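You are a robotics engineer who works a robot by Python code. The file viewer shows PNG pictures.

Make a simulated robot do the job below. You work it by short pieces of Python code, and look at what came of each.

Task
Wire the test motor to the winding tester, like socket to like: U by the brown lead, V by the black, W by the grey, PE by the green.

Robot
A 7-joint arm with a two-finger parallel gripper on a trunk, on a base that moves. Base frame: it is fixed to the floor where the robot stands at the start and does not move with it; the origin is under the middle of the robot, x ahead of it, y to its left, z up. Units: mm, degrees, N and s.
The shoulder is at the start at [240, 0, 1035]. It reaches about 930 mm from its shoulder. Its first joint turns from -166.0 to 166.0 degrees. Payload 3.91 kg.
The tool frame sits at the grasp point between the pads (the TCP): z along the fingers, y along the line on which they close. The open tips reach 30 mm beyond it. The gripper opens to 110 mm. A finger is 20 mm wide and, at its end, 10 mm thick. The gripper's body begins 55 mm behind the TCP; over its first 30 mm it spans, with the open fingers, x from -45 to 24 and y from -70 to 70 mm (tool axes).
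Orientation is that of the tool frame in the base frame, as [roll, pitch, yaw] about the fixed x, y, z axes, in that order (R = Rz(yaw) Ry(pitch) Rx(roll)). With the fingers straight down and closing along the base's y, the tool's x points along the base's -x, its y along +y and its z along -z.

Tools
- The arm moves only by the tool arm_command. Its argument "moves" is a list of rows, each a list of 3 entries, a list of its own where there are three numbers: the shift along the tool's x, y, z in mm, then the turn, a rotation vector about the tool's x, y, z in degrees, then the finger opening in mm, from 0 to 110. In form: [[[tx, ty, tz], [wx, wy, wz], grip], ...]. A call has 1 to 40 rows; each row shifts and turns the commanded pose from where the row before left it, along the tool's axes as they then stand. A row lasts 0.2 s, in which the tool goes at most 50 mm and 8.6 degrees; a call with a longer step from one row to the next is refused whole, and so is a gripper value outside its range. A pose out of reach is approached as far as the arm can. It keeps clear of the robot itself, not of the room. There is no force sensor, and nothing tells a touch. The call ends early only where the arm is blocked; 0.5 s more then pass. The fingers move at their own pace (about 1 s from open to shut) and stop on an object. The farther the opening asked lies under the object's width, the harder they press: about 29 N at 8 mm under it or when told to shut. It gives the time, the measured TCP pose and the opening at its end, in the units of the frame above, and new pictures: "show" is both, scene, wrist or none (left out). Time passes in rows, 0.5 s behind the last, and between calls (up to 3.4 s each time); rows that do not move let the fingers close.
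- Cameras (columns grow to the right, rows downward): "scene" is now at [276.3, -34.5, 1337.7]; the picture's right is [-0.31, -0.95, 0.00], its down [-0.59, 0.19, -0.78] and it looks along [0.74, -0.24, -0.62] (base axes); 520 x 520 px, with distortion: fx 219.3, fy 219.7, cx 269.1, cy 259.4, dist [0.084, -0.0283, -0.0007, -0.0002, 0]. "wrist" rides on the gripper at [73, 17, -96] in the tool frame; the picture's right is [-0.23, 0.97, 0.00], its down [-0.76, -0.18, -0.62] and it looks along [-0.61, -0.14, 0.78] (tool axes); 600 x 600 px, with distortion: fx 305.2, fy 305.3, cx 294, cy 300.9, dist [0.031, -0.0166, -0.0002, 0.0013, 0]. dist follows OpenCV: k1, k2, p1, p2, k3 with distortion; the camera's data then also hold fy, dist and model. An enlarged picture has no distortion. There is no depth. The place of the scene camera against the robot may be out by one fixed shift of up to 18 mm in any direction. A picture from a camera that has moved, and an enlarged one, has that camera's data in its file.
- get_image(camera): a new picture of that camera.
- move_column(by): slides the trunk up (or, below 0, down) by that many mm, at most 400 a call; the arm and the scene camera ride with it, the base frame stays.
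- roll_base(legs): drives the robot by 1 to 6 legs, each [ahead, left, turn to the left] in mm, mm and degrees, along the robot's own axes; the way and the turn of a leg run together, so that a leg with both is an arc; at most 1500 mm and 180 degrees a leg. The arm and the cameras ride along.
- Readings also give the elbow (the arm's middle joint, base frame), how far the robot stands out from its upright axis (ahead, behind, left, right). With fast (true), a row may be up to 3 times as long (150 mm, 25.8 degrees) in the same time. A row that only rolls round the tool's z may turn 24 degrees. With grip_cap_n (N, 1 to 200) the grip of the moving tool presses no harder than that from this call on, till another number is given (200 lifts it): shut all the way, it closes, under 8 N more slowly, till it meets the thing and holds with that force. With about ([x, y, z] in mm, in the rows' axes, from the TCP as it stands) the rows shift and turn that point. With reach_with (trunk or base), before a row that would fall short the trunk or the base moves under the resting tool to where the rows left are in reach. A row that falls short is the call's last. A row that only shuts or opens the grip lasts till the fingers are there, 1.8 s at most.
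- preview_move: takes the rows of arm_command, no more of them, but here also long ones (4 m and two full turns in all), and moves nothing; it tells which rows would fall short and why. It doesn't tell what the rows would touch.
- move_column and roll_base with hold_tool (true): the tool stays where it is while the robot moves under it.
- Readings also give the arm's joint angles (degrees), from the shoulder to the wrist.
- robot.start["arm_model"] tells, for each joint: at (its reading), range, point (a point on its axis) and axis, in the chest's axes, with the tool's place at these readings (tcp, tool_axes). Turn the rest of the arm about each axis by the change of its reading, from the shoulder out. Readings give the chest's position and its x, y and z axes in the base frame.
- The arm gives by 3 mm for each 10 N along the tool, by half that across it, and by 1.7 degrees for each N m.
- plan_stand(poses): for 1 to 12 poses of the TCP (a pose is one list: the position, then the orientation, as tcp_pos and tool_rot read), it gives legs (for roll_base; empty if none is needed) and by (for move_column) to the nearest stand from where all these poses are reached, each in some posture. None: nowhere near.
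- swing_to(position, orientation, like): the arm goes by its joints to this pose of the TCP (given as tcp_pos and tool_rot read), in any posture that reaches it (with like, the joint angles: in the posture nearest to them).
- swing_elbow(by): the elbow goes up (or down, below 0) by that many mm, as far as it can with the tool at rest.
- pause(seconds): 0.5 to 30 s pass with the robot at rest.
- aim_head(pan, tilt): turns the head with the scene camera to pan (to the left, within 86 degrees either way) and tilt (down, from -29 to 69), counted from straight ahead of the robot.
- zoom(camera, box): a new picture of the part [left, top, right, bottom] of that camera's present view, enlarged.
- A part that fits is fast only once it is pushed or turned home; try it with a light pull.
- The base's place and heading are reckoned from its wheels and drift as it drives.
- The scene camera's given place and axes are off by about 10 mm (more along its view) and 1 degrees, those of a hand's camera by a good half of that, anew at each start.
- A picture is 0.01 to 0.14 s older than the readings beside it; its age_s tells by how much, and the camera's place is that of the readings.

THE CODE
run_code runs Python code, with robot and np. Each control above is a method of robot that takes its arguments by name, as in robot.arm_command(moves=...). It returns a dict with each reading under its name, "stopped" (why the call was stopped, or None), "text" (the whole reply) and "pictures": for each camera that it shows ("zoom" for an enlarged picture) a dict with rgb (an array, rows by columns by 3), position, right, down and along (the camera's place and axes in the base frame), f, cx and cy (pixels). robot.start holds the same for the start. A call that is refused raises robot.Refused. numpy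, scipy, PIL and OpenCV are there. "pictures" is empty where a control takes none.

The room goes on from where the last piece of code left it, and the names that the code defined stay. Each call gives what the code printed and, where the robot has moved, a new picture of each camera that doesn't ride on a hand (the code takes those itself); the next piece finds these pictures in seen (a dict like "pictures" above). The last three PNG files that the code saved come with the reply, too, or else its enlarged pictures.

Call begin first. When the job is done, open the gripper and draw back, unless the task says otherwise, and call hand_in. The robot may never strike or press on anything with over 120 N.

Request:
begin()

```text
The code runs in /workdir/runs/start0.
t: 0.0
tcp_pos: [232.3, -340.9, 1189.4]
tool_rot: [180.0, 0.0, -179.9]
gripper_width: 109.9
joint angles: [25.7, 120.2, 52.4, 104.6, 47.8, 112.5, 30.4]
elbow: [498.3, -154.5, 1236.8]
trunk travel left (down, up): [-550.0, 132.0]
robot x, y, heading: [0.5, 6.1, 0.2]
stands out: [568.0, 340.0, 340.0, 412.0]
chest position: [140.3, -0.1, 1034.8]
chest axes: [[1.0, 0.0, 0.0], [0.0, 1.0, 0.0], [0.0, 0.0, 1.0]]
head pan, tilt: [-18.0, 38.6]
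at 0 s; pictures: scene
```

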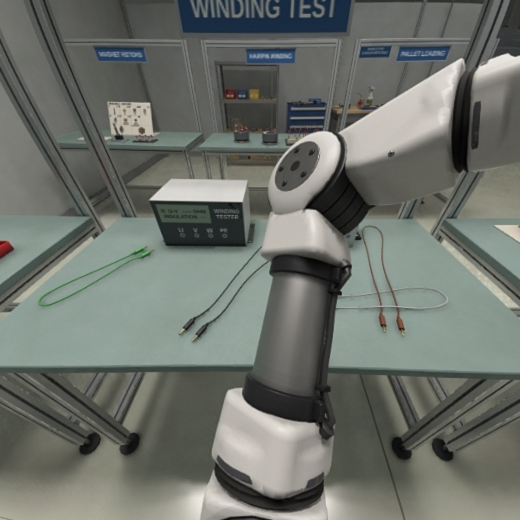

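```python
import numpy as np, cv2
from PIL import Image
for k,v in robot.start.items():
    if k!='pictures': print(k, v)
for k,v in robot.start['pictures'].items():
    print(k, {a:b for a,b in v.items() if a!='rgb'})
r=robot.get_image(camera='wrist')
print(r['text'])
Image.fromarray(r['pictures']['wrist']['rgb']).save('w.png')
r=robot.zoom(camera='scene',box=[130,160,290,320])
Image.fromarray(r['pictures']['zoom']['rgb']).save('z.png')
print({a:b for a,b in r['pictures']['zoom'].items() if a!='rgb'}, r['pictures']['zoom']['rgb'].shape)
```

```text
stopped None
text t: 0.0
tcp_pos: [232.3, -340.9, 1189.4]
tool_rot: [180.0, 0.0, -179.9]
gripper_width: 109.9
joint angles: [25.7, 120.2, 52.4, 104.6, 47.8, 112.5, 30.4]
elbow: [498.3, -154.5, 1236.8]
trunk travel left (down, up): [-550.0, 132.0]
robot x, y, heading: [0.5, 6.1, 0.2]
stands out: [568.0, 340.0, 340.0, 412.0]
chest position: [140.3, -0.1, 1034.8]
chest axes: [[1.0, 0.0, 0.0], [0.0, 1.0, 0.0], [0.0, 0.0, 1.0]]
head pan, tilt: [-18.0, 38.6]
t 0.0
tcp_pos [232.3, -340.9, 1189.4]
tool_rot [180.0, 0.0, -179.9]
gripper_width 109.9
joint angles [25.7, 120.2, 52.4, 104.6, 47.8, 112.5, 30.4]
elbow [498.3, -154.5, 1236.8]
trunk travel left (down, up) [-550.0, 132.0]
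robot x, y, heading [0.5, 6.1, 0.2]
stands out [568.0, 340.0, 340.0, 412.0]
chest position [140.3, -0.1, 1034.8]
chest axes [[1.0, 0.0, 0.0], [0.0, 1.0, 0.0], [0.0, 0.0, 1.0]]
head pan, tilt [-18.0, 38.6]
arm_model {'at': [25.69, 120.25, 52.38, 104.57, 47.82, 112.55, 30.38], 'range': [[-164.0, 164.0], [-66.0, 124.0], [-147.0, 147.0], [2.0, 147.0], [-164.0, 164.0], [-115.0, 115.0], [-172.0, 172.0]], 'point': [[100.0, 0.0, 100.0], [100.0, 0.0, 0.0], [184.1, -40.4, 54.4], [358.4, -155.3, 199.9], [287.7, -227.1, 266.0], [92.8, -341.6, 359.9], [92.7, -341.6, 289.9]], 'axis': [[0.0, 0.0, -1.0], [-0.4335, -0.9012, 0.0], [0.7785, -0.3745, 0.5037], [0.0949, -0.723, -0.6842], [-0.7963, -0.4676, 0.3836], [0.5064, -0.8623, 0.0001], [-0.0002, -0.0002, -1.0]], 'slides': [False, False, False, False, False, False, False], 'tcp': [92.7, -341.6, 154.9], 'tool_axes': [[-1.0, -0.0008, 0.0002], [-0.0008, 1.0, -0.0002], [-0.0002, -0.0002, -1.0]]}
scene {'position': array([ 276.3,  -34.5, 1337.7]), 'right': array([-0.3085, -0.9512,  0.    ]), 'down': array([-0.5937,  0.1926, -0.7813]), 'along': array([ 0.7432, -0.241 , -0.6242]), 'f': 219.3, 'cx': 269.1, 'cy': 259.4, 'fy': 219.7, 'dist': array([ 0.084 , -0.0283, -0.0007, -0.0002,  0.    ]), 'model': 'radial', 'age_s': 0.019}
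wrist {'position': array([ 160.5, -325.1, 1285.7]), 'right': array([0.225 , 0.9743, 0.0012]), 'down': array([ 0.763 , -0.177 ,  0.6216]), 'along': array([ 0.6059, -0.1389, -0.7833]), 'f': 305.2, 'cx': 294.0, 'cy': 300.9, 'fy': 305.3, 'dist': array([ 0.031 , -0.0166, -0.0002,  0.0013,  0.    ]), 'model': 'radial', 'age_s': 0.027}
taken
{'position': array([ 276.3,  -34.5, 1337.7]), 'right': array([-0.3085, -0.9512,  0.    ]), 'down': array([-0.5937,  0.1926, -0.7813]), 'along': array([ 0.7432, -0.241 , -0.6242]), 'f': 723.1, 'cx': 448.5, 'cy': 321.6, 'age_s': 0.019} (520, 520, 3)
at 0 s; pictures: w.png, z.png
```

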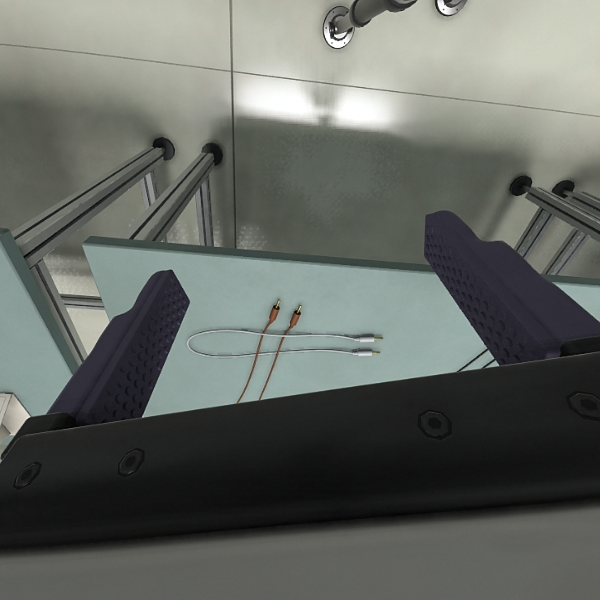

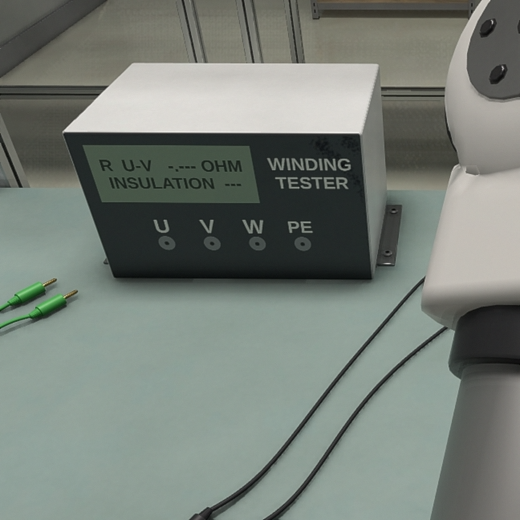

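```python
from scipy.spatial.transform import Rotation as Rot
import json
def Rm(rpy): return Rot.from_euler('xyz',rpy,degrees=True).as_matrix()
def rpy(R): return Rot.from_matrix(R).as_euler('xyz',degrees=True)
def ray(p,u,v):
    fx=p['f']; fy=p.get('fy',fx)
    if p.get('dist') is not None:
        K=np.array([[fx,0,p['cx']],[0,fy,p['cy']],[0,0,1.]])
        xy=cv2.undistortPointsIter(np.array([[[u,v]]],float),K,np.array(p['dist'],float),None,None,(3,100,1e-9))[0,0]
    else: xy=np.array([(u-p['cx'])/fx,(v-p['cy'])/fy])
    d=np.array(p['right'])*xy[0]+np.array(p['down'])*xy[1]+np.array(p['along'])
    return np.array(p['position'],float),d/np.linalg.norm(d)
def onz(p,u,v,z):
    o,d=ray(p,u,v); return o+d*(z-o[2])/d[2]
def proj(p,X):
    X=np.atleast_2d(X)-np.array(p['position'])
    c=np.stack([X@p['right'],X@p['down'],X@p['along']],1)
    fx=p['f']; fy=p.get('fy',fx)
    K=np.array([[fx,0,p['cx']],[0,fy,p['cy']],[0,0,1.]])
    d=np.array(p['dist'],float) if p.get('dist') is not None else np.zeros(5)
    return cv2.projectPoints(c.astype(float),np.zeros(3),np.zeros(3),K,d)[0][:,0]
def tri(obs):
    A=np.zeros((3,3));b=np.zeros(3);rs=[]
    for p,u,v in obs:
        o,d=ray(p,u,v);M=np.eye(3)-np.outer(d,d);A+=M;b+=M@o;rs.append((o,M))
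    X=np.linalg.solve(A,b)
    return X,[round(float(np.linalg.norm(M@(X-o))),2) for o,M in rs]
def save(p,n): Image.fromarray(p['rgb']).save(n)
np.set_printoptions(precision=2,suppress=True)
r=robot.swing_elbow(by=-200)
print(r['text'])
```

```text
t: 0.6
tcp_pos: [232.4, -341.2, 1189.4]
tool_rot: [180.0, -0.1, -179.9]
gripper_width: 109.9
joint angles: [27.5, 118.2, 51.3, 104.5, 49.0, 114.5, 28.5]
elbow: [500.2, -166.2, 1224.6]
out of reach, approached as far as the arm can: row 1
trunk travel left (down, up): [-550.0, 132.0]
robot x, y, heading: [0.5, 6.1, 0.2]
stands out: [567.0, 340.0, 340.0, 412.0]
chest position: [140.4, -0.3, 1034.6]
chest axes: [[1.0, 0.0, -0.0001], [0.0, 1.0, 0.0003], [0.0001, -0.0003, 1.0]]
head pan, tilt: [-18.0, 38.6]
at 1 s; pictures: scene
```

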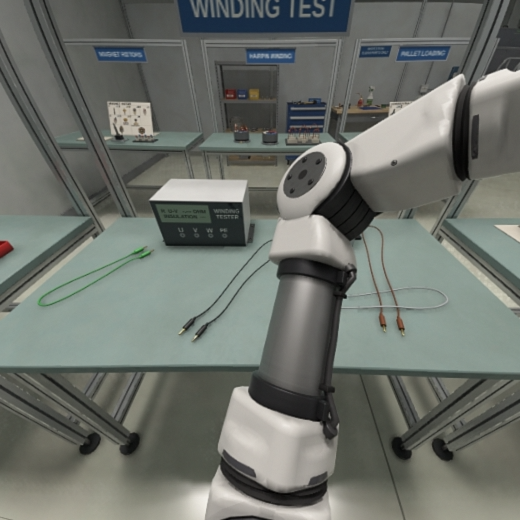

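```python
S=seen['scene']; W=robot.get_image(camera='wrist')['pictures']['wrist']
print(tri([(S,385,331),(W,300,306)]),tri([(S,403,334),(W,279,301)]))
print(tri([(S,446,300),(W,188,343)]))
for z in (800,):
  for n,(u,v) in dict(edgeL=(0,368),edgeR=(519,375),backL=(122,218),backR=(415,219),tL=(165,245),tR=(246,246),g=(148,250),gl=(40,303),bk=(182,333),bk2=(195,340),br=(385,331)).items():
    print(n,[onz(S,u,v,z) for z in (750,800,850)])
```

```text
(array([ 486.65, -389.27,  877.63]), [1.98, 1.98]) (array([ 467.92, -421.83,  878.15]), [1.56, 1.56])
(array([ 522.63, -612.49,  876.91]), [6.45, 6.45])
edgeL [array([765.1 , 528.36, 750.  ]), array([723.5 , 480.42, 800.  ]), array([681.9 , 432.47, 850.  ])]
edgeR [array([ 344.04, -711.72,  750.  ]), array([ 338.28, -654.11,  800.  ]), array([ 332.52, -596.5 ,  850.  ])]
backL [array([1557.93,  381.56,  750.  ]), array([1448.85,  346.11,  800.  ]), array([1339.76,  310.66,  850.  ])]
backR [array([ 1062.5 , -1109.65,   750.  ]), array([  995.59, -1018.17,   800.  ]), array([ 928.67, -926.69,  850.  ])]
tL [array([1222.99,  160.04,  750.  ]), array([1142.42,  143.44,  800.  ]), array([1061.84,  126.85,  850.  ])]
tR [array([1103.02, -190.18,  750.  ]), array([1032.66, -176.97,  800.  ]), array([ 962.3 , -163.75,  850.  ])]
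g [array([1203.94,  227.98,  750.  ]), array([1124.98,  205.6 ,  800.  ]), array([1046.03,  183.23,  850.  ])]
gl [array([989.2 , 525.64, 750.  ]), array([928.53, 477.92, 800.  ]), array([867.85, 430.21, 850.  ])]
bk [array([721.75,  93.81, 750.  ]), array([683.84,  82.85, 800.  ]), array([645.93,  71.89, 850.  ])]
bk2 [array([685.79,  58.68, 750.  ]), array([650.94,  50.72, 800.  ]), array([616.09,  42.75, 850.  ])]
br [array([ 542.58, -485.46,  750.  ]), array([ 519.92, -447.11,  800.  ]), array([ 497.27, -408.75,  850.  ])]
at 1 s; pictures: none, as the robot has not moved
```

```python
AM=robot.start['arm_model']
q0=np.array(AM['at']);PT=np.array(AM['point']);AX=np.array(AM['axis']);AX/=np.linalg.norm(AX,axis=1)[:,None]
RG=np.array(AM['range'])
T0=np.eye(4);T0[:3,:3]=np.array(AM['tool_axes']).T;T0[:3,3]=AM['tcp']
def fk(q,pts=False):
    T=np.eye(4);P=[]
    for i in range(7):
        P.append(T[:3,:3]@PT[i]+T[:3,3])
        R=Rot.from_rotvec(AX[i]*np.radians(q[i]-q0[i])).as_matrix()
        M=np.eye(4);M[:3,:3]=R;M[:3,3]=PT[i]-R@PT[i];T=T@M
    return (T@T0,np.array(P)) if pts else T@T0
T,P=fk(np.zeros(7),True);print(T,P)
def state():
    return robot.pause(seconds=0.5)
def rows_to(cur_p,cur_R,p,R,grip,step=45,ang=8):
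    p=np.array(p,float)
    rv=Rot.from_matrix(cur_R.T@R).as_rotvec()
    n=int(max(1,np.ceil(np.linalg.norm(p-cur_p)/step),np.ceil(np.degrees(np.linalg.norm(rv))/ang)))
    rows=[];Rc=cur_R.copy();dR=Rot.from_rotvec(rv/n).as_matrix()
    for i in range(n):
        rows.append([list(map(float,Rc.T@(p-cur_p)/n)),list(map(float,np.degrees(rv/n))),float(grip)]);Rc=Rc@dR
    return rows
s=state()
cp=np.array(s['tcp_pos']);cR=Rm(s['tool_rot'])
for tgt in ([450,-450,1200],[300,-600,1200],[550,-250,1200]):
    print(robot.preview_move(moves=rows_to(cp,cR,tgt,Rm([180,0,162]),110))['text'])
```

```text
[[  -1.     -0.     -0.     99.88]
 [  -0.      1.     -0.      0.03]
 [   0.     -0.     -1.   -925.02]
 [   0.      0.      0.      1.  ]] [[ 100.      0.    100.  ]
 [ 100.      0.      0.  ]
 [  99.99    0.05 -108.  ]
 [ 135.25   -0.01 -360.01]
 [  99.97    0.01 -475.24]
 [  99.96   -0.05 -720.02]
 [  99.88    0.   -790.02]]
every row is in reach
every row is in reach
every row is in reach
at 1 s; pictures: scene
```

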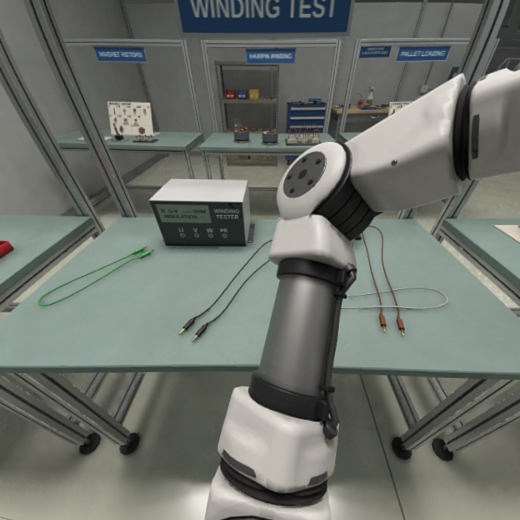

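```python
last=s
def upd(r):
    global last
    last=r; return r
def cur(): return np.array(last['tcp_pos'],float),Rm(last['tool_rot'])
def brief(r):
    print('t',r['t'],'pos',r['tcp_pos'],'rot',r['tool_rot'],'w',r['gripper_width'],'q',r['joint angles'],'elb',r['elbow'],'stop',r['stopped'])
    for l in r['text'].split('\n'):
        if 'reach' in l or 'block' in l or 'short' in l: print('  !!',l)
GR=110
def go(p,R=None,grip=None,step=45,ang=8,**kw):
    global GR
    cp,cR=cur()
    if R is None: R=cR
    if grip is not None: GR=grip
    rows=rows_to(cp,cR,p,R,GR,step,ang)
    for i in range(0,len(rows),40):
        r=upd(robot.arm_command(moves=rows[i:i+40],**kw))
        if r['stopped']: break
    brief(r); return r
r=go([230,-620,1180],Rm([180,0,162]))
```

```text
t 2.9 pos [231.5, -606.8, 1180.5] rot [179.9, -0.1, 162.8] w 109.9 q [67.6, 120.6, 86.2, 40.1, 71.6, 115.3, 84.3] elb [326.1, -299.8, 1221.6] stop None
  !! out of reach, approached as far as the arm can: row 7 (row 7: the arm would meet the robot's body; short by 13.0 mm and 1.0 degrees)
at 3 s; pictures: scene
```

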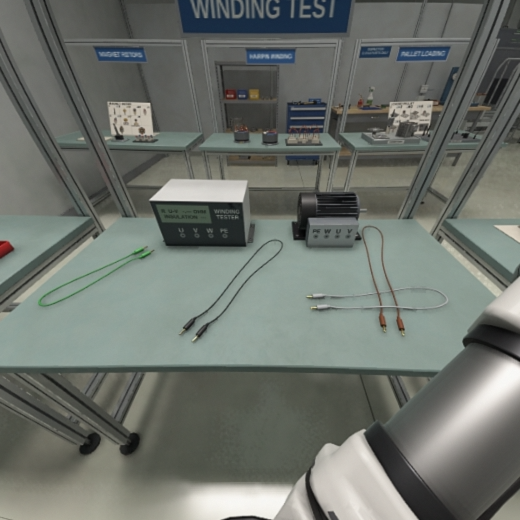

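```python
S1=seen['scene']
def zoom(cam,box,n=None):
    p=robot.zoom(camera=cam,box=[float(b) for b in box])['pictures']['zoom']
    if n: save(p,n)
    return p
Zm=zoom('scene',[285,180,385,280],'a.png')
Zr=zoom('scene',[290,200,460,370],'b.png')
Zl=zoom('scene',[30,150,290,410],'c.png')
```

```text
at 3 s; pictures: a.png, b.png, c.png
```

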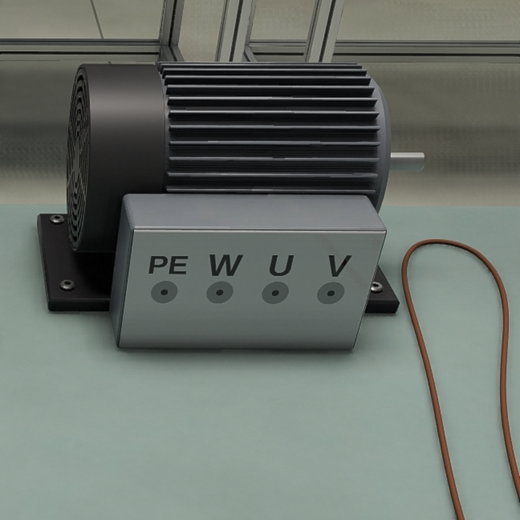

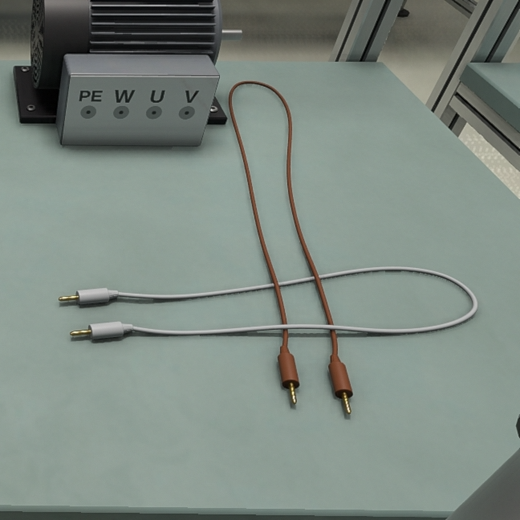

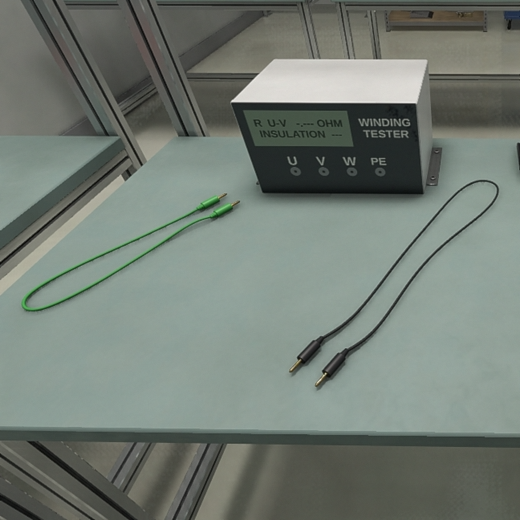

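```python
Zx=zoom('scene',[365,275,420,330],'a.png')
Zg=zoom('scene',[295,280,345,330],'b.png')
Zb=zoom('scene',[170,300,220,350],'c.png')
Z=872
n=np.array([np.cos(np.radians(-18.5)),np.sin(np.radians(-18.5)),0]); l=np.array([-n[1],n[0],0])
for nm,(p,u,v) in dict(mL=(Zm,118,348),mR=(Zm,353,349),gy1=(Zr,59,298),gy1b=(Zr,117,294),gy2=(Zr,70,335),gy2b=(Zr,132,329),br1=(Zr,293,407),br1b=(Zr,285,348),br2=(Zr,349,417),br2b=(Zr,335,356),brloop=(Zr,252,82),gyloop=(Zr,477,303),
   tL=(Zl,262,193),tR=(Zl,421,194),g1=(Zl,227,194),g1b=(Zl,198,208),g2=(Zl,239,202),g2b=(Zl,211,216),gloop=(Zl,24,305),bk1=(Zl,290,373),bk1b=(Zl,323,339),bk2=(Zl,316,388),bk2b=(Zl,347,351),bkloop=(Zl,490,182),e1=(Zl,0,428),e2=(Zl,519,434),e3=(Zr,0,506),e4=(Zr,440,512)).items():
    X=onz(p,u,v,Z);print(nm,X,round(X@n),round(X@l))
```

```text
mL [ 856.75 -367.21  872.  ] 929 -76
mR [ 805.35 -522.16  872.  ] 929 -240
gy1 [ 640.71 -261.78  872.  ] 691 -45
gy1b [ 628.83 -314.1   872.  ] 696 -98
gy2 [ 599.65 -252.56  872.  ] 649 -49
gy2b [ 589.03 -306.43  872.  ] 656 -104
br1 [ 482.83 -386.1   872.  ] 580 -213
br1b [ 531.52 -418.5   872.  ] 637 -228
br2 [ 462.39 -420.95  872.  ] 572 -252
br2b [ 511.91 -452.5   872.  ] 629 -267
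brloop [ 910.61 -675.5   872.  ] 1078 -352
gyloop [ 519.65 -616.38  872.  ] 688 -420
tL [1020.16  117.62  872.  ] 930 435
tR [ 929.52 -152.48  872.  ] 930 150
g1 [1036.1   176.93  872.  ] 926 497
g1b [1006.62  220.3   872.  ] 885 528
g2 [1003.63  154.78  872.  ] 903 465
g2b [975.58 196.46 872.  ] 863 496
gloop [842.21 411.57 872.  ] 668 658
bk1 [625.11  73.68 872.  ] 569 268
bk1b [662.32  34.11 872.  ] 617 243
bk2 [596.11  45.94 872.  ] 551 233
bk2b [635.26   7.51 872.  ] 600 209
bkloop [ 927.7  -282.73  872.  ] 969 26
e1 [650.89 363.92 872.  ] 502 552
e2 [ 477.11 -151.96  872.  ] 501 7
e3 [ 480.96 -141.11  872.  ] 501 19
e4 [ 384.47 -425.56  872.  ] 500 -282
at 3 s; pictures: a.png, b.png, c.png
```

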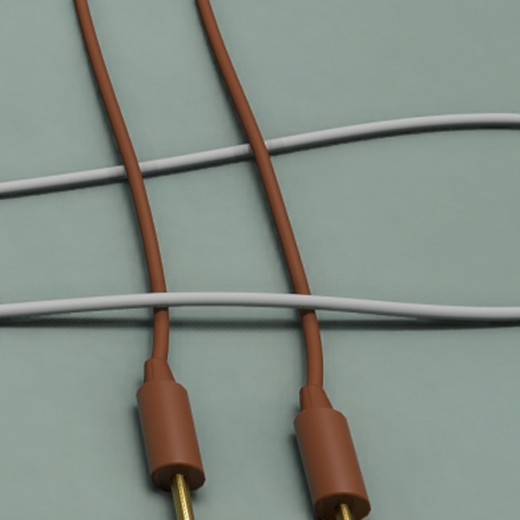

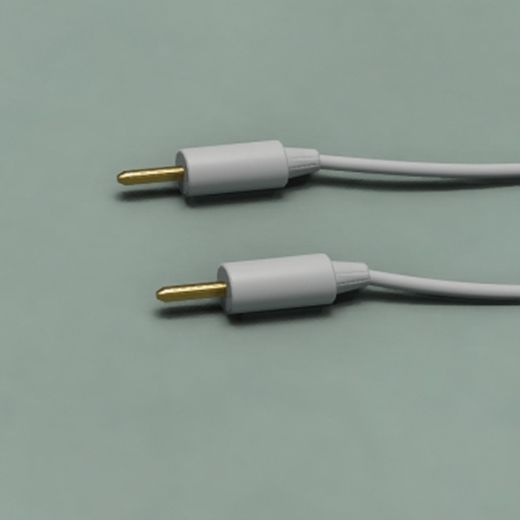

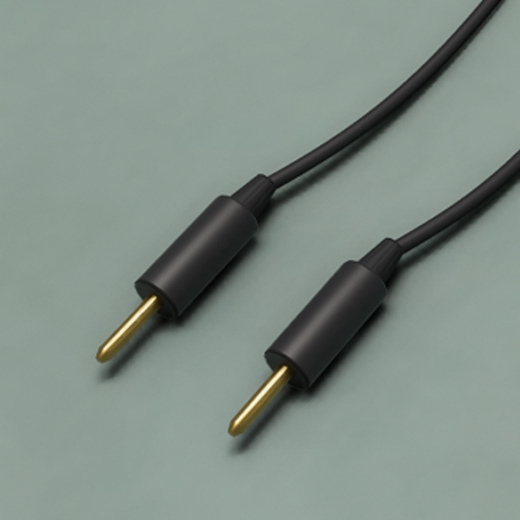

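```python
from scipy.optimize import least_squares
def Rtool(yaw,tilt=45):
    # plug points along heading yaw; fingers lean toward it; camera on top
    a=np.radians(yaw);t=np.radians(tilt);f=np.array([np.cos(a),np.sin(a),0]);u=np.array([0,0,1.])
    z=np.sin(t)*f-np.cos(t)*u;x=np.cos(t)*f+np.sin(t)*u
    return np.stack([x,np.cross(z,x),z],1)
def ik(p,R,qi,qref=None,w=0.02,mar=6):
    qref=qi if qref is None else qref
    def res(q):
        T=fk(q)
        return np.r_[T[:3,3]-p,5*np.degrees(Rot.from_matrix(T[:3,:3]@R.T).as_rotvec()),w*(q-qref)]
    lo=RG[:,0]+mar;hi=RG[:,1]-mar
    s=least_squares(res,np.clip(qi,lo+1e-3,hi-1e-3),bounds=(lo,hi),max_nfev=60)
    return s.x,np.linalg.norm(s.fun[:6])
# table-frame tasks (n,l,z,yaw)
tasks=dict(tU=(915,370,915,0),tPE=(915,230,915,0),mPE=(915,-105,915,0),mV=(915,-215,915,0),bk=(590,240,877,152),br=(605,-260,877,165),gy=(655,-80,877,90),gr=(895,505,877,-37))
rng=np.random.default_rng(0)
import time
t0=time.time()
bn,bl,cz=40,130,1150
for k,(a,b,c,y) in tasks.items():
    R=Rtool(y);p=np.array([a-bn-140,b-bl,c-cz])-22*R[:,2]
    out=[]
    for qi in ([0,110,0,80,0,40,0],[20,100,50,80,60,50,90],[-20,100,-50,80,-60,50,-90],[20,100,50,80,-60,-50,-90],[-20,100,-50,80,60,-50,90]):
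        q,e=ik(p,R,np.array(qi,float))
        T,P=fk(q,True)
        print(k,q.round(0),round(e,1),'elbow z',round(P[3,2]+cz))
print(time.time()-t0)
```

```text
tU [  21.   84.  -95.   95. -141.   76.   82.] 0.0 elbow z 1108
tU [-59.  43.  45.  95. 144.  78.   1.] 0.1 elbow z 903
tU [  19.   63.  -75.   95. -158.   87.   64.] 0.0 elbow z 994
tU [ -31.   35.    6.   95.  -21.  -87. -162.] 0.0 elbow z 873
tU [-72.  60.  72.  95. -49. -65. 166.] 0.0 elbow z 978
tPE [  42.   77.  -92.  106. -144.   73.   69.] 0.0 elbow z 1071
tPE [-58.  46.  63. 106. 149.  79. -22.] 0.1 elbow z 914
tPE [  38.   54.  -72.  106. -158.   85.   49.] 0.0 elbow z 949
tPE [  -0.   29.  -14.  106.   -4.  -90. -166.] 0.0 elbow z 852
tPE [-51.  39.  51. 106. -25. -83. 166.] 0.0 elbow z 884
mPE [  75.   74.  -87.   96. -123.   53.   25.] 0.0 elbow z 1054
mPE [-20.  63.  75.  96. 158.  87. -64.] 0.0 elbow z 992
mPE [  62.   45.  -51.   96. -142.   76.    2.] 0.1 elbow z 912
mPE [  71.   59.  -71.   96.   48.  -66. -166.] 0.0 elbow z 973
mPE [ 31.  34.  -6.  96.  20. -87. 162.] 0.0 elbow z 872
mV [  77.   78.  -88.   82. -106.   46.    6.] 0.0 elbow z 1079
mV [ -3.  67.  74.  82. 158.  86. -70.] 0.0 elbow z 1019
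mV [  62.   49.  -41.   82. -135.   74.  -13.] 0.0 elbow z 934
mV [  74.   98. -110.   83.   90.  -26. -166.] 6.3 elbow z 1185
mV [ 43.  42. -10.  82.  29. -83. 154.] 0.0 elbow z 908
bk [  52.   81. -101.  111.  -57.   86.  -96.] 0.0 elbow z 1088
bk [-52. 105. 119. 111.  67. 100. 158.] 0.0 elbow z 1224
bk [  50.   89. -106.  111.  -51.   80. -101.] 0.0 elbow z 1135
bk [ -57.   96.  111.  111. -107. -109.  -25.] 0.0 elbow z 1174
bk [ 53.  75. -96. 111. 118. -92.  87.] 0.0 elbow z 1050
br [ 11.  77.  88.  61.  63. 109. 117.] 0.0 elbow z 1072
br [ 11.  78.  88.  61.  63. 109. 117.] 0.0 elbow z 1073
br [  74.   96. -116.   72.  -70.  109. -166.] 39.8 elbow z 1173
br [  11.   77.   88.   61. -117. -109.  -63.] 0.0 elbow z 1072
br [  67.   98. -126.   61.  117. -109.    1.] 0.0 elbow z 1181
gy [ 93.  78. -95.  95. -58.  85. -91.] 0.0 elbow z 1070
gy [  1.  98. 114. 101.  81. 109. 166.] 41.7 elbow z 1186
gy [  92.   84. -101.   95.  -51.   80.  -95.] 0.0 elbow z 1108
gy [   2.   99.  116.   95. -100. -109.   -3.] 0.0 elbow z 1191
gy [  90.   53.  -70.   95.  100. -109.   98.] 0.0 elbow z 941
gr [-67.  73.  75.  48.  72.  68.  67.] 0.0 elbow z 1054
gr [-67.  72.  71.  48.  76.  70.  67.] 0.0 elbow z 1047
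gr [ -14.  113. -141.  102. -129.   67. -166.] 242.4 elbow z 1263
gr [ -56.   60.   32.   48.  -69.  -85. -112.] 0.0 elbow z 995
gr [ -21.   88. -109.   48.   58.  -89.  -69.] 0.0 elbow z 1125
9.312237739562988
at 3 s; pictures: none, as the robot has not moved
```

```python
r=upd(robot.move_column(by=110)); print(r['text'])
def chest(r=None):
    r=r or last
    return np.array(r['chest position'],float),np.array(r['chest axes'],float).T
def ikb(p,R,qi,**kw):
    c,A=chest(); return ik(A.T@(np.array(p,float)-c),A.T@R,np.array(qi,float),**kw)
R=Rtool(0,45)
q,e=ikb([760,-150,1130],R,[60,95,-100,100,-120,60,40]);print(q,e)
qa=np.array(last['joint angles']);c,A=chest()
for s in np.linspace(0,1,9):
    T,P=fk(qa+(q-qa)*s,True);print(s,'tcp',T[:3,3]+c,'elb',P[3]+c,'wr',P[5]+c)
```

```text
t: 4.8
tcp_pos: [230.5, -607.2, 1288.7]
tool_rot: [180.0, 0.0, 162.8]
gripper_width: 109.9
joint angles: [67.5, 120.9, 86.5, 40.2, 71.3, 115.2, 84.3]
elbow: [327.6, -298.0, 1332.4]
trunk travel left (down, up): [-660.0, 22.0]
robot x, y, heading: [0.5, 6.1, 0.2]
stands out: [391.0, 340.0, 340.0, 677.0]
chest position: [139.5, 0.7, 1143.2]
chest axes: [[1.0, 0.0, -0.0001], [0.0, 1.0, 0.0001], [0.0001, -0.0001, 1.0]]
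head pan, tilt: [-18.0, 38.6]
[  82.64   98.87  -74.22  119.14 -103.93   64.56   43.46] 0.0037987151316355183
0.0 tcp [ 230.9  -605.94 1288.5 ] elb [ 324.82 -297.18 1329.85] wr [ 230.71 -605.75 1493.5 ]
0.125 tcp [  60.59 -521.34 1362.51] elb [ 318.66 -301.6  1325.4 ] wr [ 164.57 -551.64 1536.56]
0.25 tcp [   6.67 -366.49 1489.03] elb [ 316.35 -305.66 1319.52] wr [ 148.25 -471.9  1593.3 ]
0.375 tcp [  94.24 -206.78 1597.67] elb [ 317.22 -310.23 1310.93] wr [ 188.92 -383.34 1641.15]
0.5 tcp [ 278.94  -98.74 1631.03] elb [ 320.   -315.88 1298.6 ] wr [ 277.79 -302.01 1657.58]
0.625 tcp [ 483.55  -62.76 1573.3 ] elb [ 323.12 -322.74 1281.94] wr [ 392.64 -238.54 1626.79]
0.75 tcp [ 644.63  -82.4  1447.31] elb [ 324.89 -330.52 1260.9 ] wr [ 504.27 -195.76 1544.64]
0.875 tcp [ 735.82 -122.64 1289.93] elb [ 323.76 -338.63 1235.98] wr [ 584.74 -169.18 1420.44]
1.0 tcp [ 760.   -150.   1130.08] elb [ 318.58 -346.25 1208.19] wr [ 614.99 -149.96 1274.98]
at 5 s; pictures: scene
```

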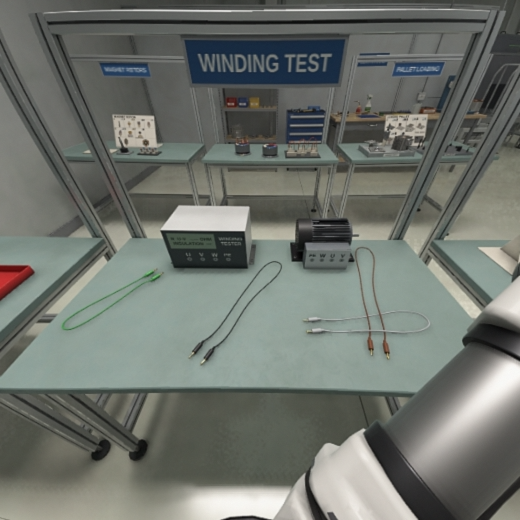

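```python
S2=seen['scene']
R=Rtool(0,45)
try:
    r=upd(robot.swing_to(position=[760,-150,1130],orientation=list(map(float,rpy(R))),like=list(map(float,q))));print(r['text'])
except robot.Refused as e: print('refused',e)
W=robot.get_image(camera='wrist')['pictures']['wrist'];save(W,'w.png')
```

```text
t: 12.3
tcp_pos: [760.4, -149.3, 1129.1]
tool_rot: [179.7, -45.3, 0.5]
gripper_width: 109.9
joint angles: [82.6, 98.5, -74.1, 119.4, -104.4, 64.7, 43.3]
elbow: [317.7, -348.1, 1206.9]
trunk travel left (down, up): [-660.0, 22.0]
robot x, y, heading: [0.5, 6.1, 0.2]
stands out: [789.0, 340.0, 340.0, 418.0]
chest position: [139.4, 0.8, 1142.7]
chest axes: [[1.0, 0.0, 0.0], [0.0, 1.0, 0.0], [0.0, 0.0, 1.0]]
head pan, tilt: [-18.0, 38.6]
at 12 s; pictures: scene, w.png
```

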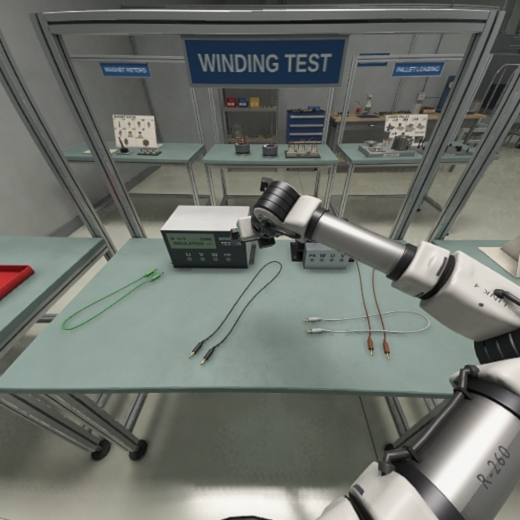

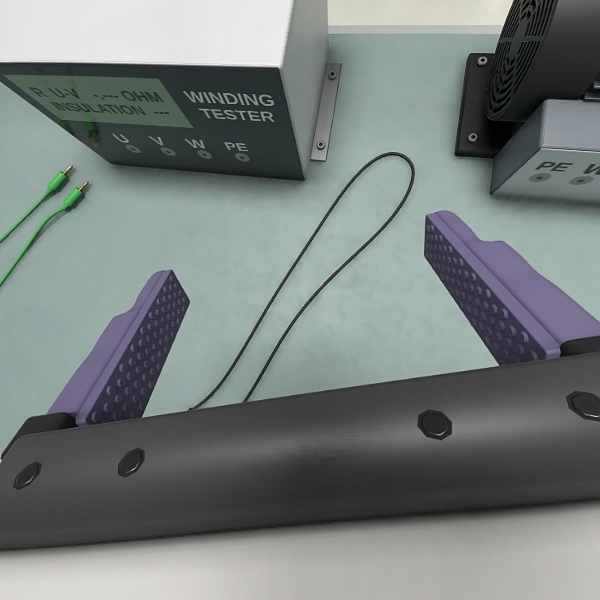

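```python
r=upd(robot.roll_base(legs=[[0,0,-18.7],[40,125,0]]));print(r['text'])
r=upd(robot.aim_head(pan=0,tilt=50));brief(r)
W=robot.get_image(camera='wrist')['pictures']['wrist'];save(W,'w.png')
```

```text
t: 15.3
tcp_pos: [751.6, -275.4, 1129.9]
tool_rot: [179.8, -45.1, -17.9]
gripper_width: 109.9
joint angles: [82.6, 98.5, -74.1, 119.4, -104.3, 64.8, 43.3]
elbow: [270.6, -327.4, 1205.8]
trunk travel left (down, up): [-659.0, 24.0]
robot x, y, heading: [78.3, 101.4, -18.1]
stands out: [789.0, 340.0, 340.0, 418.0]
chest position: [209.7, 62.0, 1143.8]
chest axes: [[0.9495, -0.3137, -0.0002], [0.3137, 0.9495, -0.0002], [0.0002, 0.0002, 1.0]]
head pan, tilt: [-18.0, 38.6]
t 16.5 pos [751.7, -275.2, 1129.9] rot [179.8, -45.2, -17.9] w 109.9 q [82.6, 98.5, -74.1, 119.4, -104.3, 64.8, 43.3] elb [270.6, -327.4, 1205.8] stop None
at 17 s; pictures: scene, w.png
```

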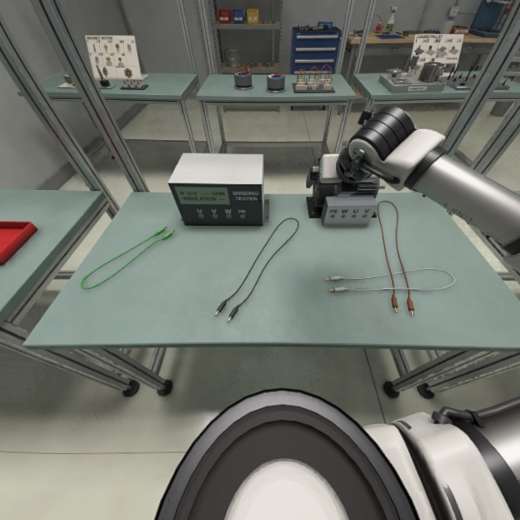

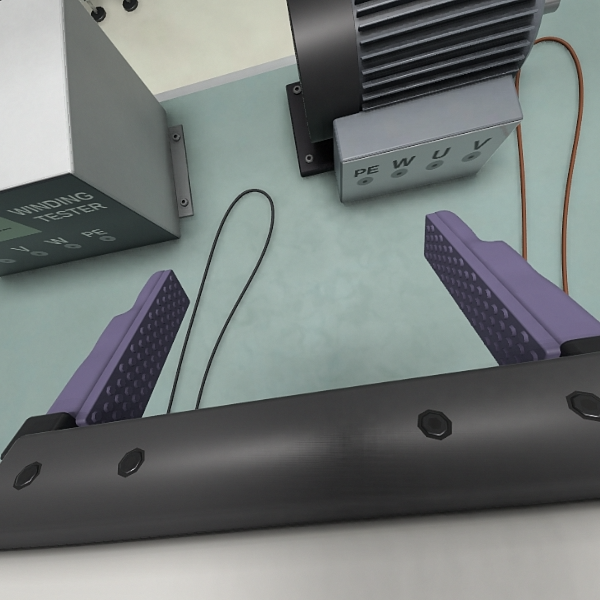

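```python
H=-18.3
def RT(): return Rot.from_euler('z',H,degrees=True).as_matrix()
def B(p): return RT()@np.array(p,float)
def Tb(p): return RT().T@np.array(p,float)
def RB(yaw,tilt=45): return Rtool(yaw+H,tilt)
VIEWS=[]
def shot(name=None,keep=True,wait=0.5):
    if wait: upd(robot.pause(seconds=wait))
    p=robot.get_image(camera='wrist')['pictures']['wrist']
    p['tcp']=np.array(last['tcp_pos'],float);p['R']=Rm(last['tool_rot']);p['q']=last['joint angles']
    if keep: VIEWS.append(p)
    if name: save(p,name)
    return p
def pv(p,R,step=45,ang=8):
    cp,cR=cur(); return robot.preview_move(moves=rows_to(cp,cR,p,R,GR,400,90))['text']
print(Tb(last['tcp_pos']))
shot()
for p,y,t in [((800,-150,1030),0,45),((780,-60,1030),-20,55),((800,60,1060),0,45),((800,280,1040),0,50),((780,330,1020),-15,55),((800,220,1030),25,50)]:
    go(B(p),RB(y,t));shot()
def montage(ps,n,cols=3,sz=400):
    ims=[cv2.resize(p['rgb'] if isinstance(p,dict) else p,(sz,sz),interpolation=cv2.INTER_AREA) for p in ps]
    while len(ims)%cols: ims.append(np.zeros_like(ims[0]))
    Image.fromarray(np.vstack([np.hstack(ims[i:i+cols]) for i in range(0,len(ims),cols)])).save(n)
montage(VIEWS[1:],'m.png')
```

```text
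[ 800.09  -25.25 1129.9 ]
t 18.3 pos [713.0, -394.0, 1030.0] rot [180.0, -45.1, -18.5] w 109.9 q [91.5, 87.5, -83.6, 111.0, -106.9, 54.6, 24.0] elb [217.5, -323.0, 1130.9] stop None
t 19.8 pos [720.5, -300.8, 1031.8] rot [-180.0, -55.0, -38.1] w 109.9 q [85.7, 83.8, -86.2, 130.7, -142.6, 73.6, 69.0] elb [252.7, -324.9, 1106.8] stop None
t 21.4 pos [779.1, -194.9, 1059.4] rot [180.0, -45.3, -18.8] w 109.9 q [72.6, 90.0, -79.6, 126.7, -121.2, 72.5, 58.2] elb [333.7, -331.3, 1146.3] stop None
t 23.5 pos [845.4, 16.9, 1039.3] rot [179.8, -49.8, -18.1] w 109.9 q [39.3, 91.2, -86.4, 125.2, -136.6, 88.3, 85.6] elb [526.8, -257.2, 1158.9] stop None
t 25.1 pos [844.7, 69.2, 1021.4] rot [-179.6, -55.0, -33.6] w 109.9 q [23.7, 95.3, -94.3, 120.4, -139.4, 103.4, 108.1] elb [594.9, -183.5, 1181.1] stop None
t 27.2 pos [828.0, -44.5, 1029.0] rot [179.7, -50.2, 6.8] w 109.9 q [59.7, 100.2, -93.0, 128.0, -127.2, 49.2, 62.2] elb [412.6, -309.2, 1209.9] stop None
at 28 s; pictures: scene, m.png
```

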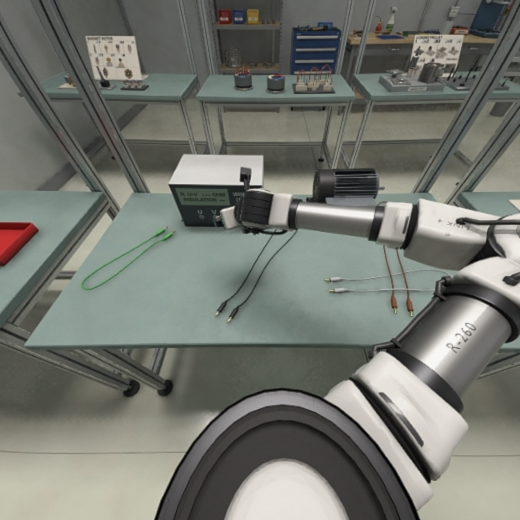

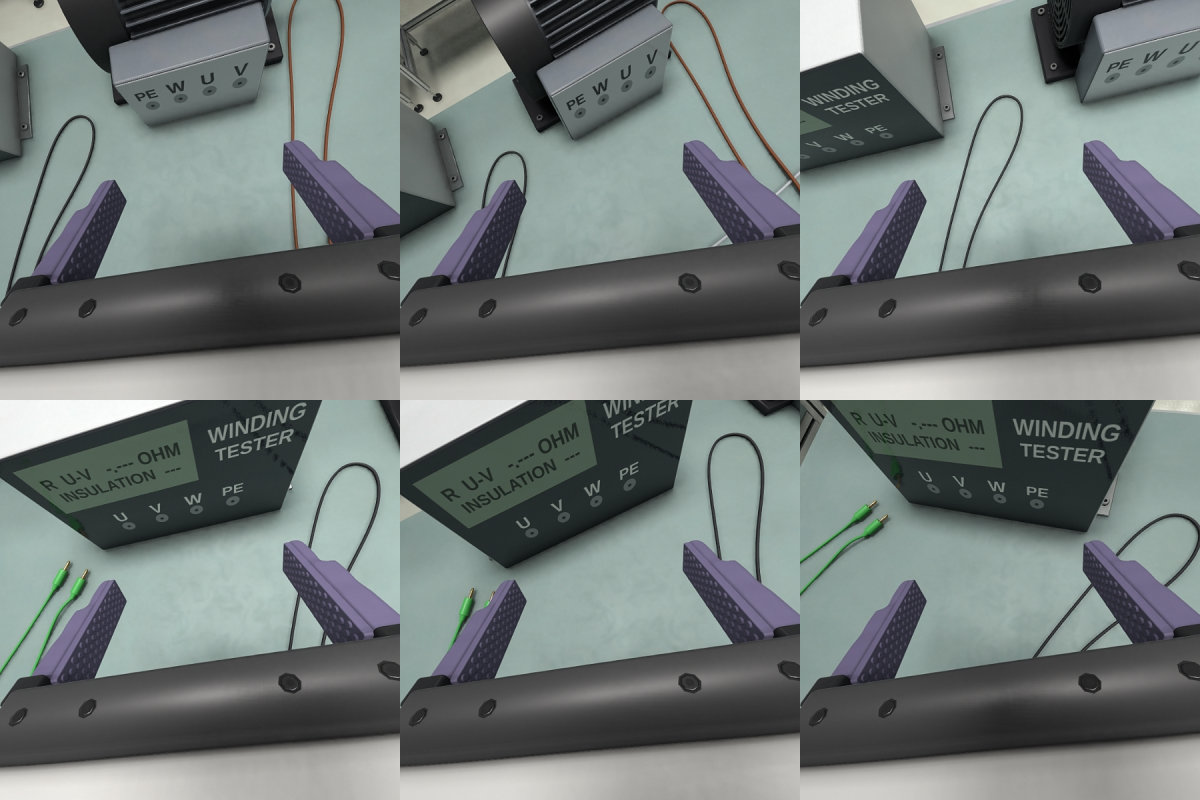

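```python
V=VIEWS
obs=dict(tU=[(4,192,188),(6,200,133),(5,197,198)],tV=[(4,243,177),(6,248,141),(5,245,174)],tW=[(4,296,164),(6,300,147),(5,294,151)],tPE=[(4,350,151),(6,356,156),(5,344,126),(3,129,202),(0,108,238)],
 mPE=[(0,365,181),(1,229,157),(2,271,170),(3,471,115)],mW=[(0,400,173),(1,271,148),(2,304,151),(3,514,106)],mU=[(0,436,165),(1,315,138),(2,339,131)],mV=[(0,473,156),(1,361,127),(2,376,110)],
 tBR=[(0,180,237),(3,216,205),(6,435,198)],tTR=[(0,74,170),(3,87,89)],mTL=[(0,341,161),(1,182,125),(2,229,133)])
SK={}
for k,o in obs.items():
    X,e=tri([(V[i],u,v) for i,u,v in o]);SK[k]=X;print(k,Tb(X),e)
p=V[-1]
u,v=proj(p,SK['tW'])[0];z=zoom('wrist',[u-50,v-50,u+50,v+50],'a.png');print({a:b for a,b in z.items() if a!='rgb'},z['rgb'].shape)
z=zoom('scene',[205,155,295,245],'b.png')
```

```text
tU [955.83 384.44 901.85] [1.02, 1.0, 0.59]
tV [954.74 332.39 902.32] [0.46, 1.02, 1.12]
tW [956.74 281.23 899.82] [0.59, 0.26, 0.34]
tPE [950.58 231.26 907.48] [0.28, 3.0, 1.79, 1.3, 0.56]
mPE [949.4  -96.28 905.98] [0.43, 0.85, 2.32, 1.25]
mW [ 950.89 -134.06  902.07] [2.27, 0.35, 2.46, 0.46]
mU [ 951.73 -173.17  899.89] [2.73, 0.28, 2.63]
mV [ 952.61 -213.29  897.89] [2.43, 0.86, 1.87]
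tBR [946.32 154.19 870.55] [1.37, 1.53, 0.51]
tTR [ 979.32  185.6  1004.46] [1.41, 1.41]
mTL [957.78 -73.73 949.16] [3.79, 2.9, 4.1]
{'position': array([ 804.4,  -64.3, 1146.1]), 'right': array([-0.03, -0.98, -0.17]), 'down': array([-0.98,  0.07, -0.19]), 'along': array([ 0.2 ,  0.16, -0.97]), 'f': 1840.1, 'cx': 263.8, 'cy': 1217.4, 'age_s': 0.016} (600, 600, 3)
at 28 s; pictures: a.png, b.png
```

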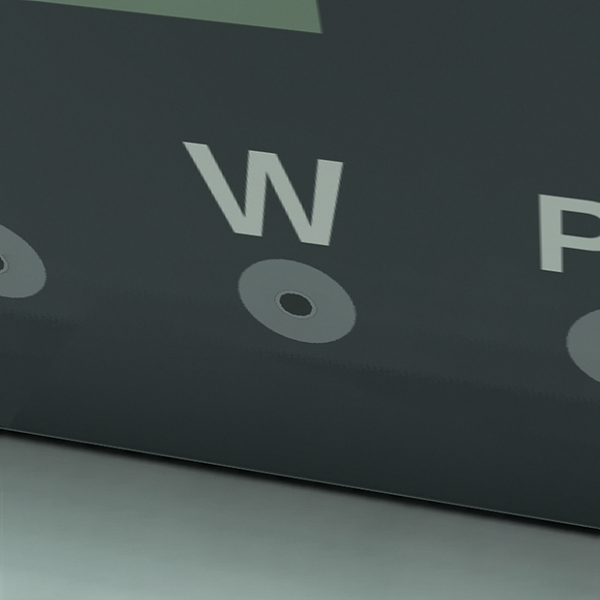

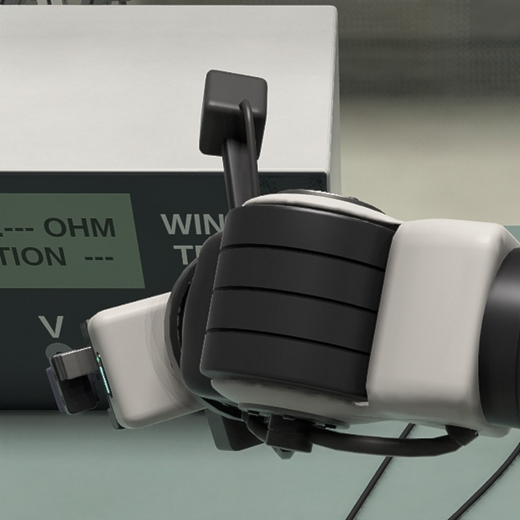

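```python
def RBr(y,t,roll=0): return RB(y,t)@Rot.from_euler('z',roll,degrees=True).as_matrix()
L=[((830,260,960),5,45,0),((800,250,970),10,70,0),((790,200,1020),40,60,0),((830,280,1000),10,45,30),((830,260,1000),10,30,-25),((760,250,1120),10,60,0),
   ((800,30,1100),20,55,0),((830,-120,960),0,45,0),((810,-140,970),0,70,0),((810,-220,1010),25,55,0),((830,-140,1000),0,45,-30),((830,-140,1000),0,30,25),((820,-60,1010),-30,50,0)]
for p,y,t,ro in L:
    r=go(B(p),RBr(y,t,ro));shot()
montage(VIEWS[7:],'m.png',cols=5,sz=300)
```

```text
t 28.8 pos [869.2, -14.4, 960.3] rot [-179.8, -44.9, -13.2] w 109.9 q [42.1, 94.1, -99.0, 119.0, -136.1, 70.0, 83.8] elb [516.6, -266.4, 1166.8] stop None
t 30.5 pos [845.7, -13.2, 968.0] rot [179.8, -63.3, -9.4] w 109.9 q [42.3, 106.0, -113.4, 129.6, -163.3, 66.3, 110.5] elb [502.7, -257.0, 1230.2] stop None
  !! out of reach, approached as far as the arm can: row 4 (row 4: joint 5 at its end (1 is at the shoulder); short by 8.0 mm and 6.0 degrees)
t 32.3 pos [812.2, -59.9, 1020.5] rot [-179.5, -60.6, 21.7] w 109.9 q [67.7, 107.5, -103.7, 128.4, -142.9, 17.4, 66.4] elb [361.7, -311.8, 1250.3] stop None
t 34.7 pos [875.5, 6.5, 1000.1] rot [-153.8, -37.5, -47.1] w 109.9 q [41.3, 95.1, -93.4, 118.6, -130.6, 70.1, 106.9] elb [517.3, -262.7, 1176.4] stop None
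t 37.2 pos [870.2, -13.1, 997.4] rot [166.2, -26.9, 19.9] w 109.9 q [40.1, 107.7, -98.1, 110.9, -104.5, 62.6, 43.1] elb [517.5, -244.9, 1252.1] stop None
t 39.1 pos [799.7, -1.7, 1121.9] rot [179.7, -60.0, -8.1] w 109.9 q [54.0, 104.4, -81.4, 137.4, -134.2, 73.6, 86.0] elb [443.0, -290.9, 1245.5] stop None
t 41.0 pos [768.2, -224.5, 1100.7] rot [-179.8, -55.1, 1.4] w 109.9 q [86.5, 103.1, -85.3, 124.4, -102.6, 35.4, 32.4] elb [248.1, -318.6, 1231.7] stop None
t 42.9 pos [751.9, -374.7, 960.3] rot [179.8, -44.9, -17.8] w 109.9 q [84.4, 95.1, -100.8, 108.5, -115.0, 38.7, 38.0] elb [259.2, -330.7, 1177.7] stop None
t 44.7 pos [724.3, -389.2, 969.2] rot [-179.9, -70.2, -18.3] w 109.9 q [98.3, 73.9, -97.4, 115.2, -147.6, 26.7, 43.0] elb [182.4, -290.1, 1047.5] stop None
t 47.4 pos [699.3, -462.5, 1009.5] rot [-179.7, -55.0, 6.5] w 109.9 q [91.8, 80.0, -82.5, 89.0, -69.1, 50.5, -38.6] elb [216.5, -315.1, 1085.1] stop None
t 49.2 pos [743.8, -395.0, 999.8] rot [153.4, -37.7, 20.9] w 109.9 q [86.2, 98.2, -96.0, 107.0, -105.6, 40.9, 1.1] elb [249.2, -323.9, 1190.5] stop None
t 51.8 pos [746.0, -392.7, 1000.3] rot [-166.0, -27.0, -46.7] w 109.9 q [80.2, 97.5, -91.6, 99.0, -93.5, 58.7, 46.9] elb [284.7, -328.2, 1191.4] stop None
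t 53.6 pos [759.6, -314.2, 1011.3] rot [179.8, -50.1, -48.3] w 109.9 q [73.8, 104.1, -98.7, 120.5, -134.3, 69.3, 91.7] elb [327.2, -320.4, 1228.0] stop None
at 54 s; pictures: scene, m.png
```

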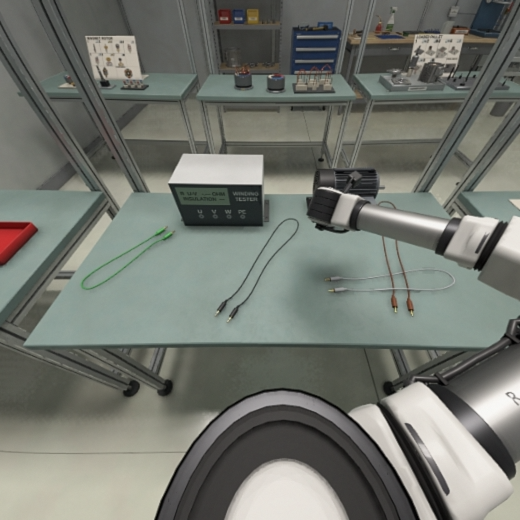

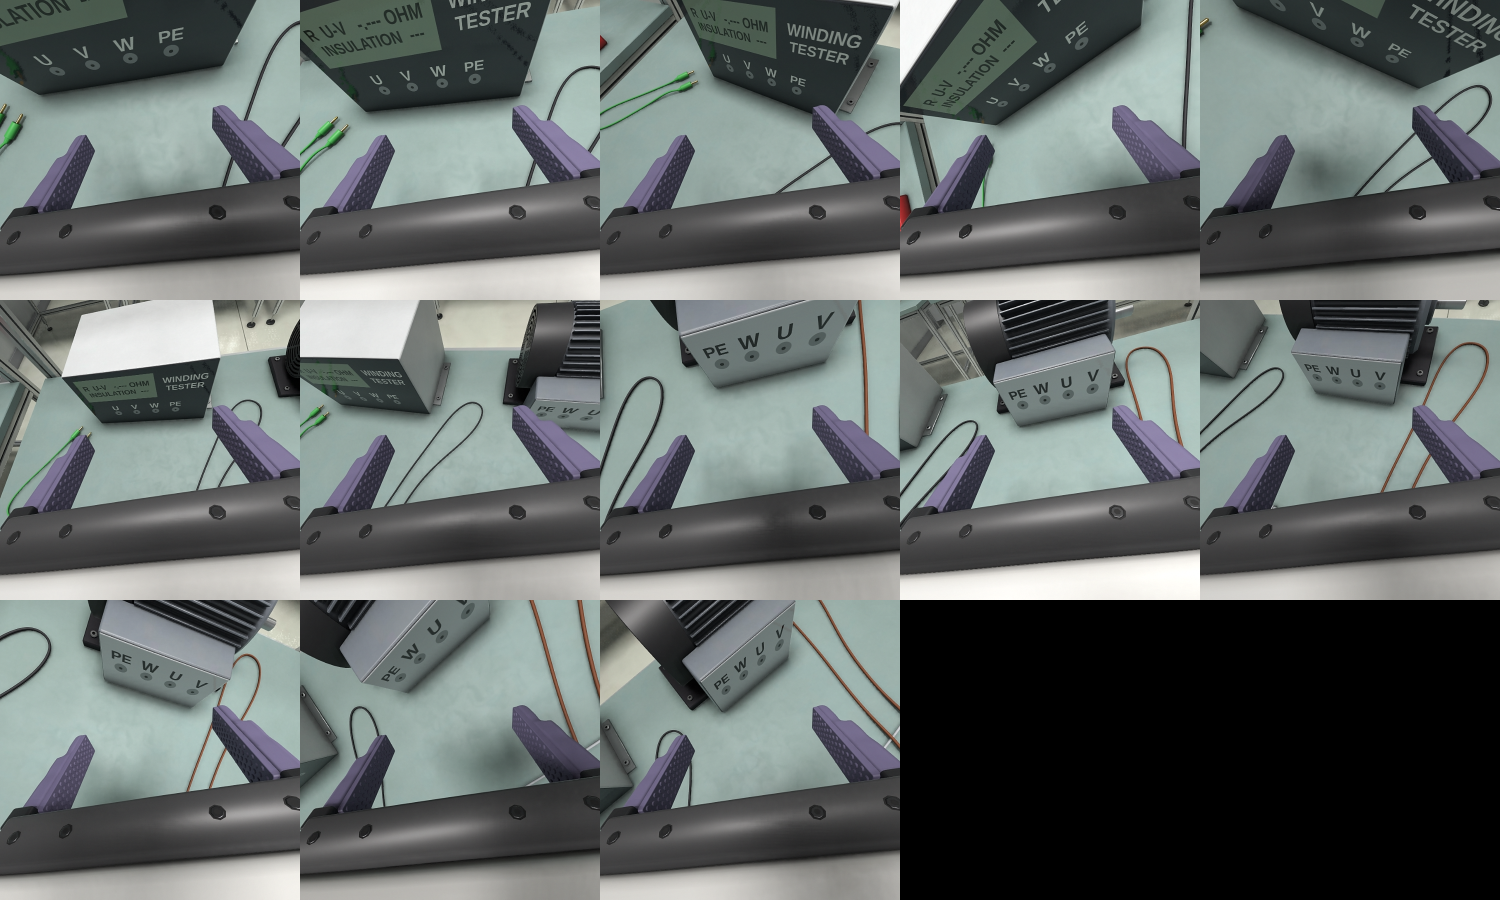

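```python
def camR(p): return np.stack([p['right'],p['down'],p['along']],1)
he=[(p['R'].T@(p['position']-p['tcp']),Rot.from_matrix(p['R'].T@camR(p)).as_rotvec()) for p in VIEWS]
t_nom=np.mean([h[0] for h in he],0);r_nom=np.mean([h[1] for h in he],0)
print(t_nom,np.std([h[0] for h in he],0),np.degrees(np.std([h[1] for h in he],0)))
Rn=Rot.from_rotvec(r_nom).as_matrix()
HE=dict(t=t_nom.copy(),R=Rn.copy())
def toolof(p):
    Rc=Rot.from_matrix(camR(p)).as_matrix();Rt=Rc@Rn.T
    return p['position']-Rt@t_nom,Rt
def fix(p,d=None):
    t,Rt=toolof(p)
    if d is not None: t=t+d[:3];Rt=Rot.from_rotvec(np.radians(d[3:])).as_matrix()@Rt
    q=dict(p);Rc=Rt@HE['R'];q['position']=t+Rt@HE['t'];q['right'],q['down'],q['along']=Rc.T
    return q
def pj(p,X):
    X=np.asarray(X,float);c=(X-p['position'])@camR(p)
    x=c[...,0]/c[...,2];y=c[...,1]/c[...,2]
    if p.get('dist') is not None:
        k1,k2,p1,p2,k3=p['dist'];r2=x*x+y*y;g=1+k1*r2+k2*r2*r2
        x,y=x*g+2*p1*x*y+p2*(r2+2*x*x),y*g+p1*(r2+2*y*y)+2*p2*x*y
    return np.stack([p['f']*x+p['cx'],p.get('fy',p['f'])*y+p['cy']],-1)
def rect(p,O,ex,ey,w,h,res,img=None):
    a=(np.arange(w)-(w-1)/2)*res;b=(np.arange(h)-(h-1)/2)*res
    X=O+a[None,:,None]*ex+b[:,None,None]*ey
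    uv=pj(p,X).astype(np.float32)
    return cv2.remap(p['rgb'] if img is None else img,uv[...,0],uv[...,1],cv2.INTER_CUBIC)
eN,eL,eZ=B([1,0,0]),B([0,1,0]),np.array([0,0,1.])
ims=[rect(fix(VIEWS[i]),B([954,300,945]),-eL,-eZ,640,400,0.5) for i in (4,5,6,7,8,9)]
ims+=[rect(fix(VIEWS[i]),B([951,-155,905]),-eL,-eZ,640,400,0.33) for i in (1,2,14,15,16,17)]
Image.fromarray(np.vstack([np.hstack(ims[i:i+3]) for i in range(0,12,3)])).save('m.png')
```

```text
[ 73.53  17.12 -95.53] [0.73 0.82 0.85] [0.11 0.08 0.09]
at 54 s; pictures: m.png
```

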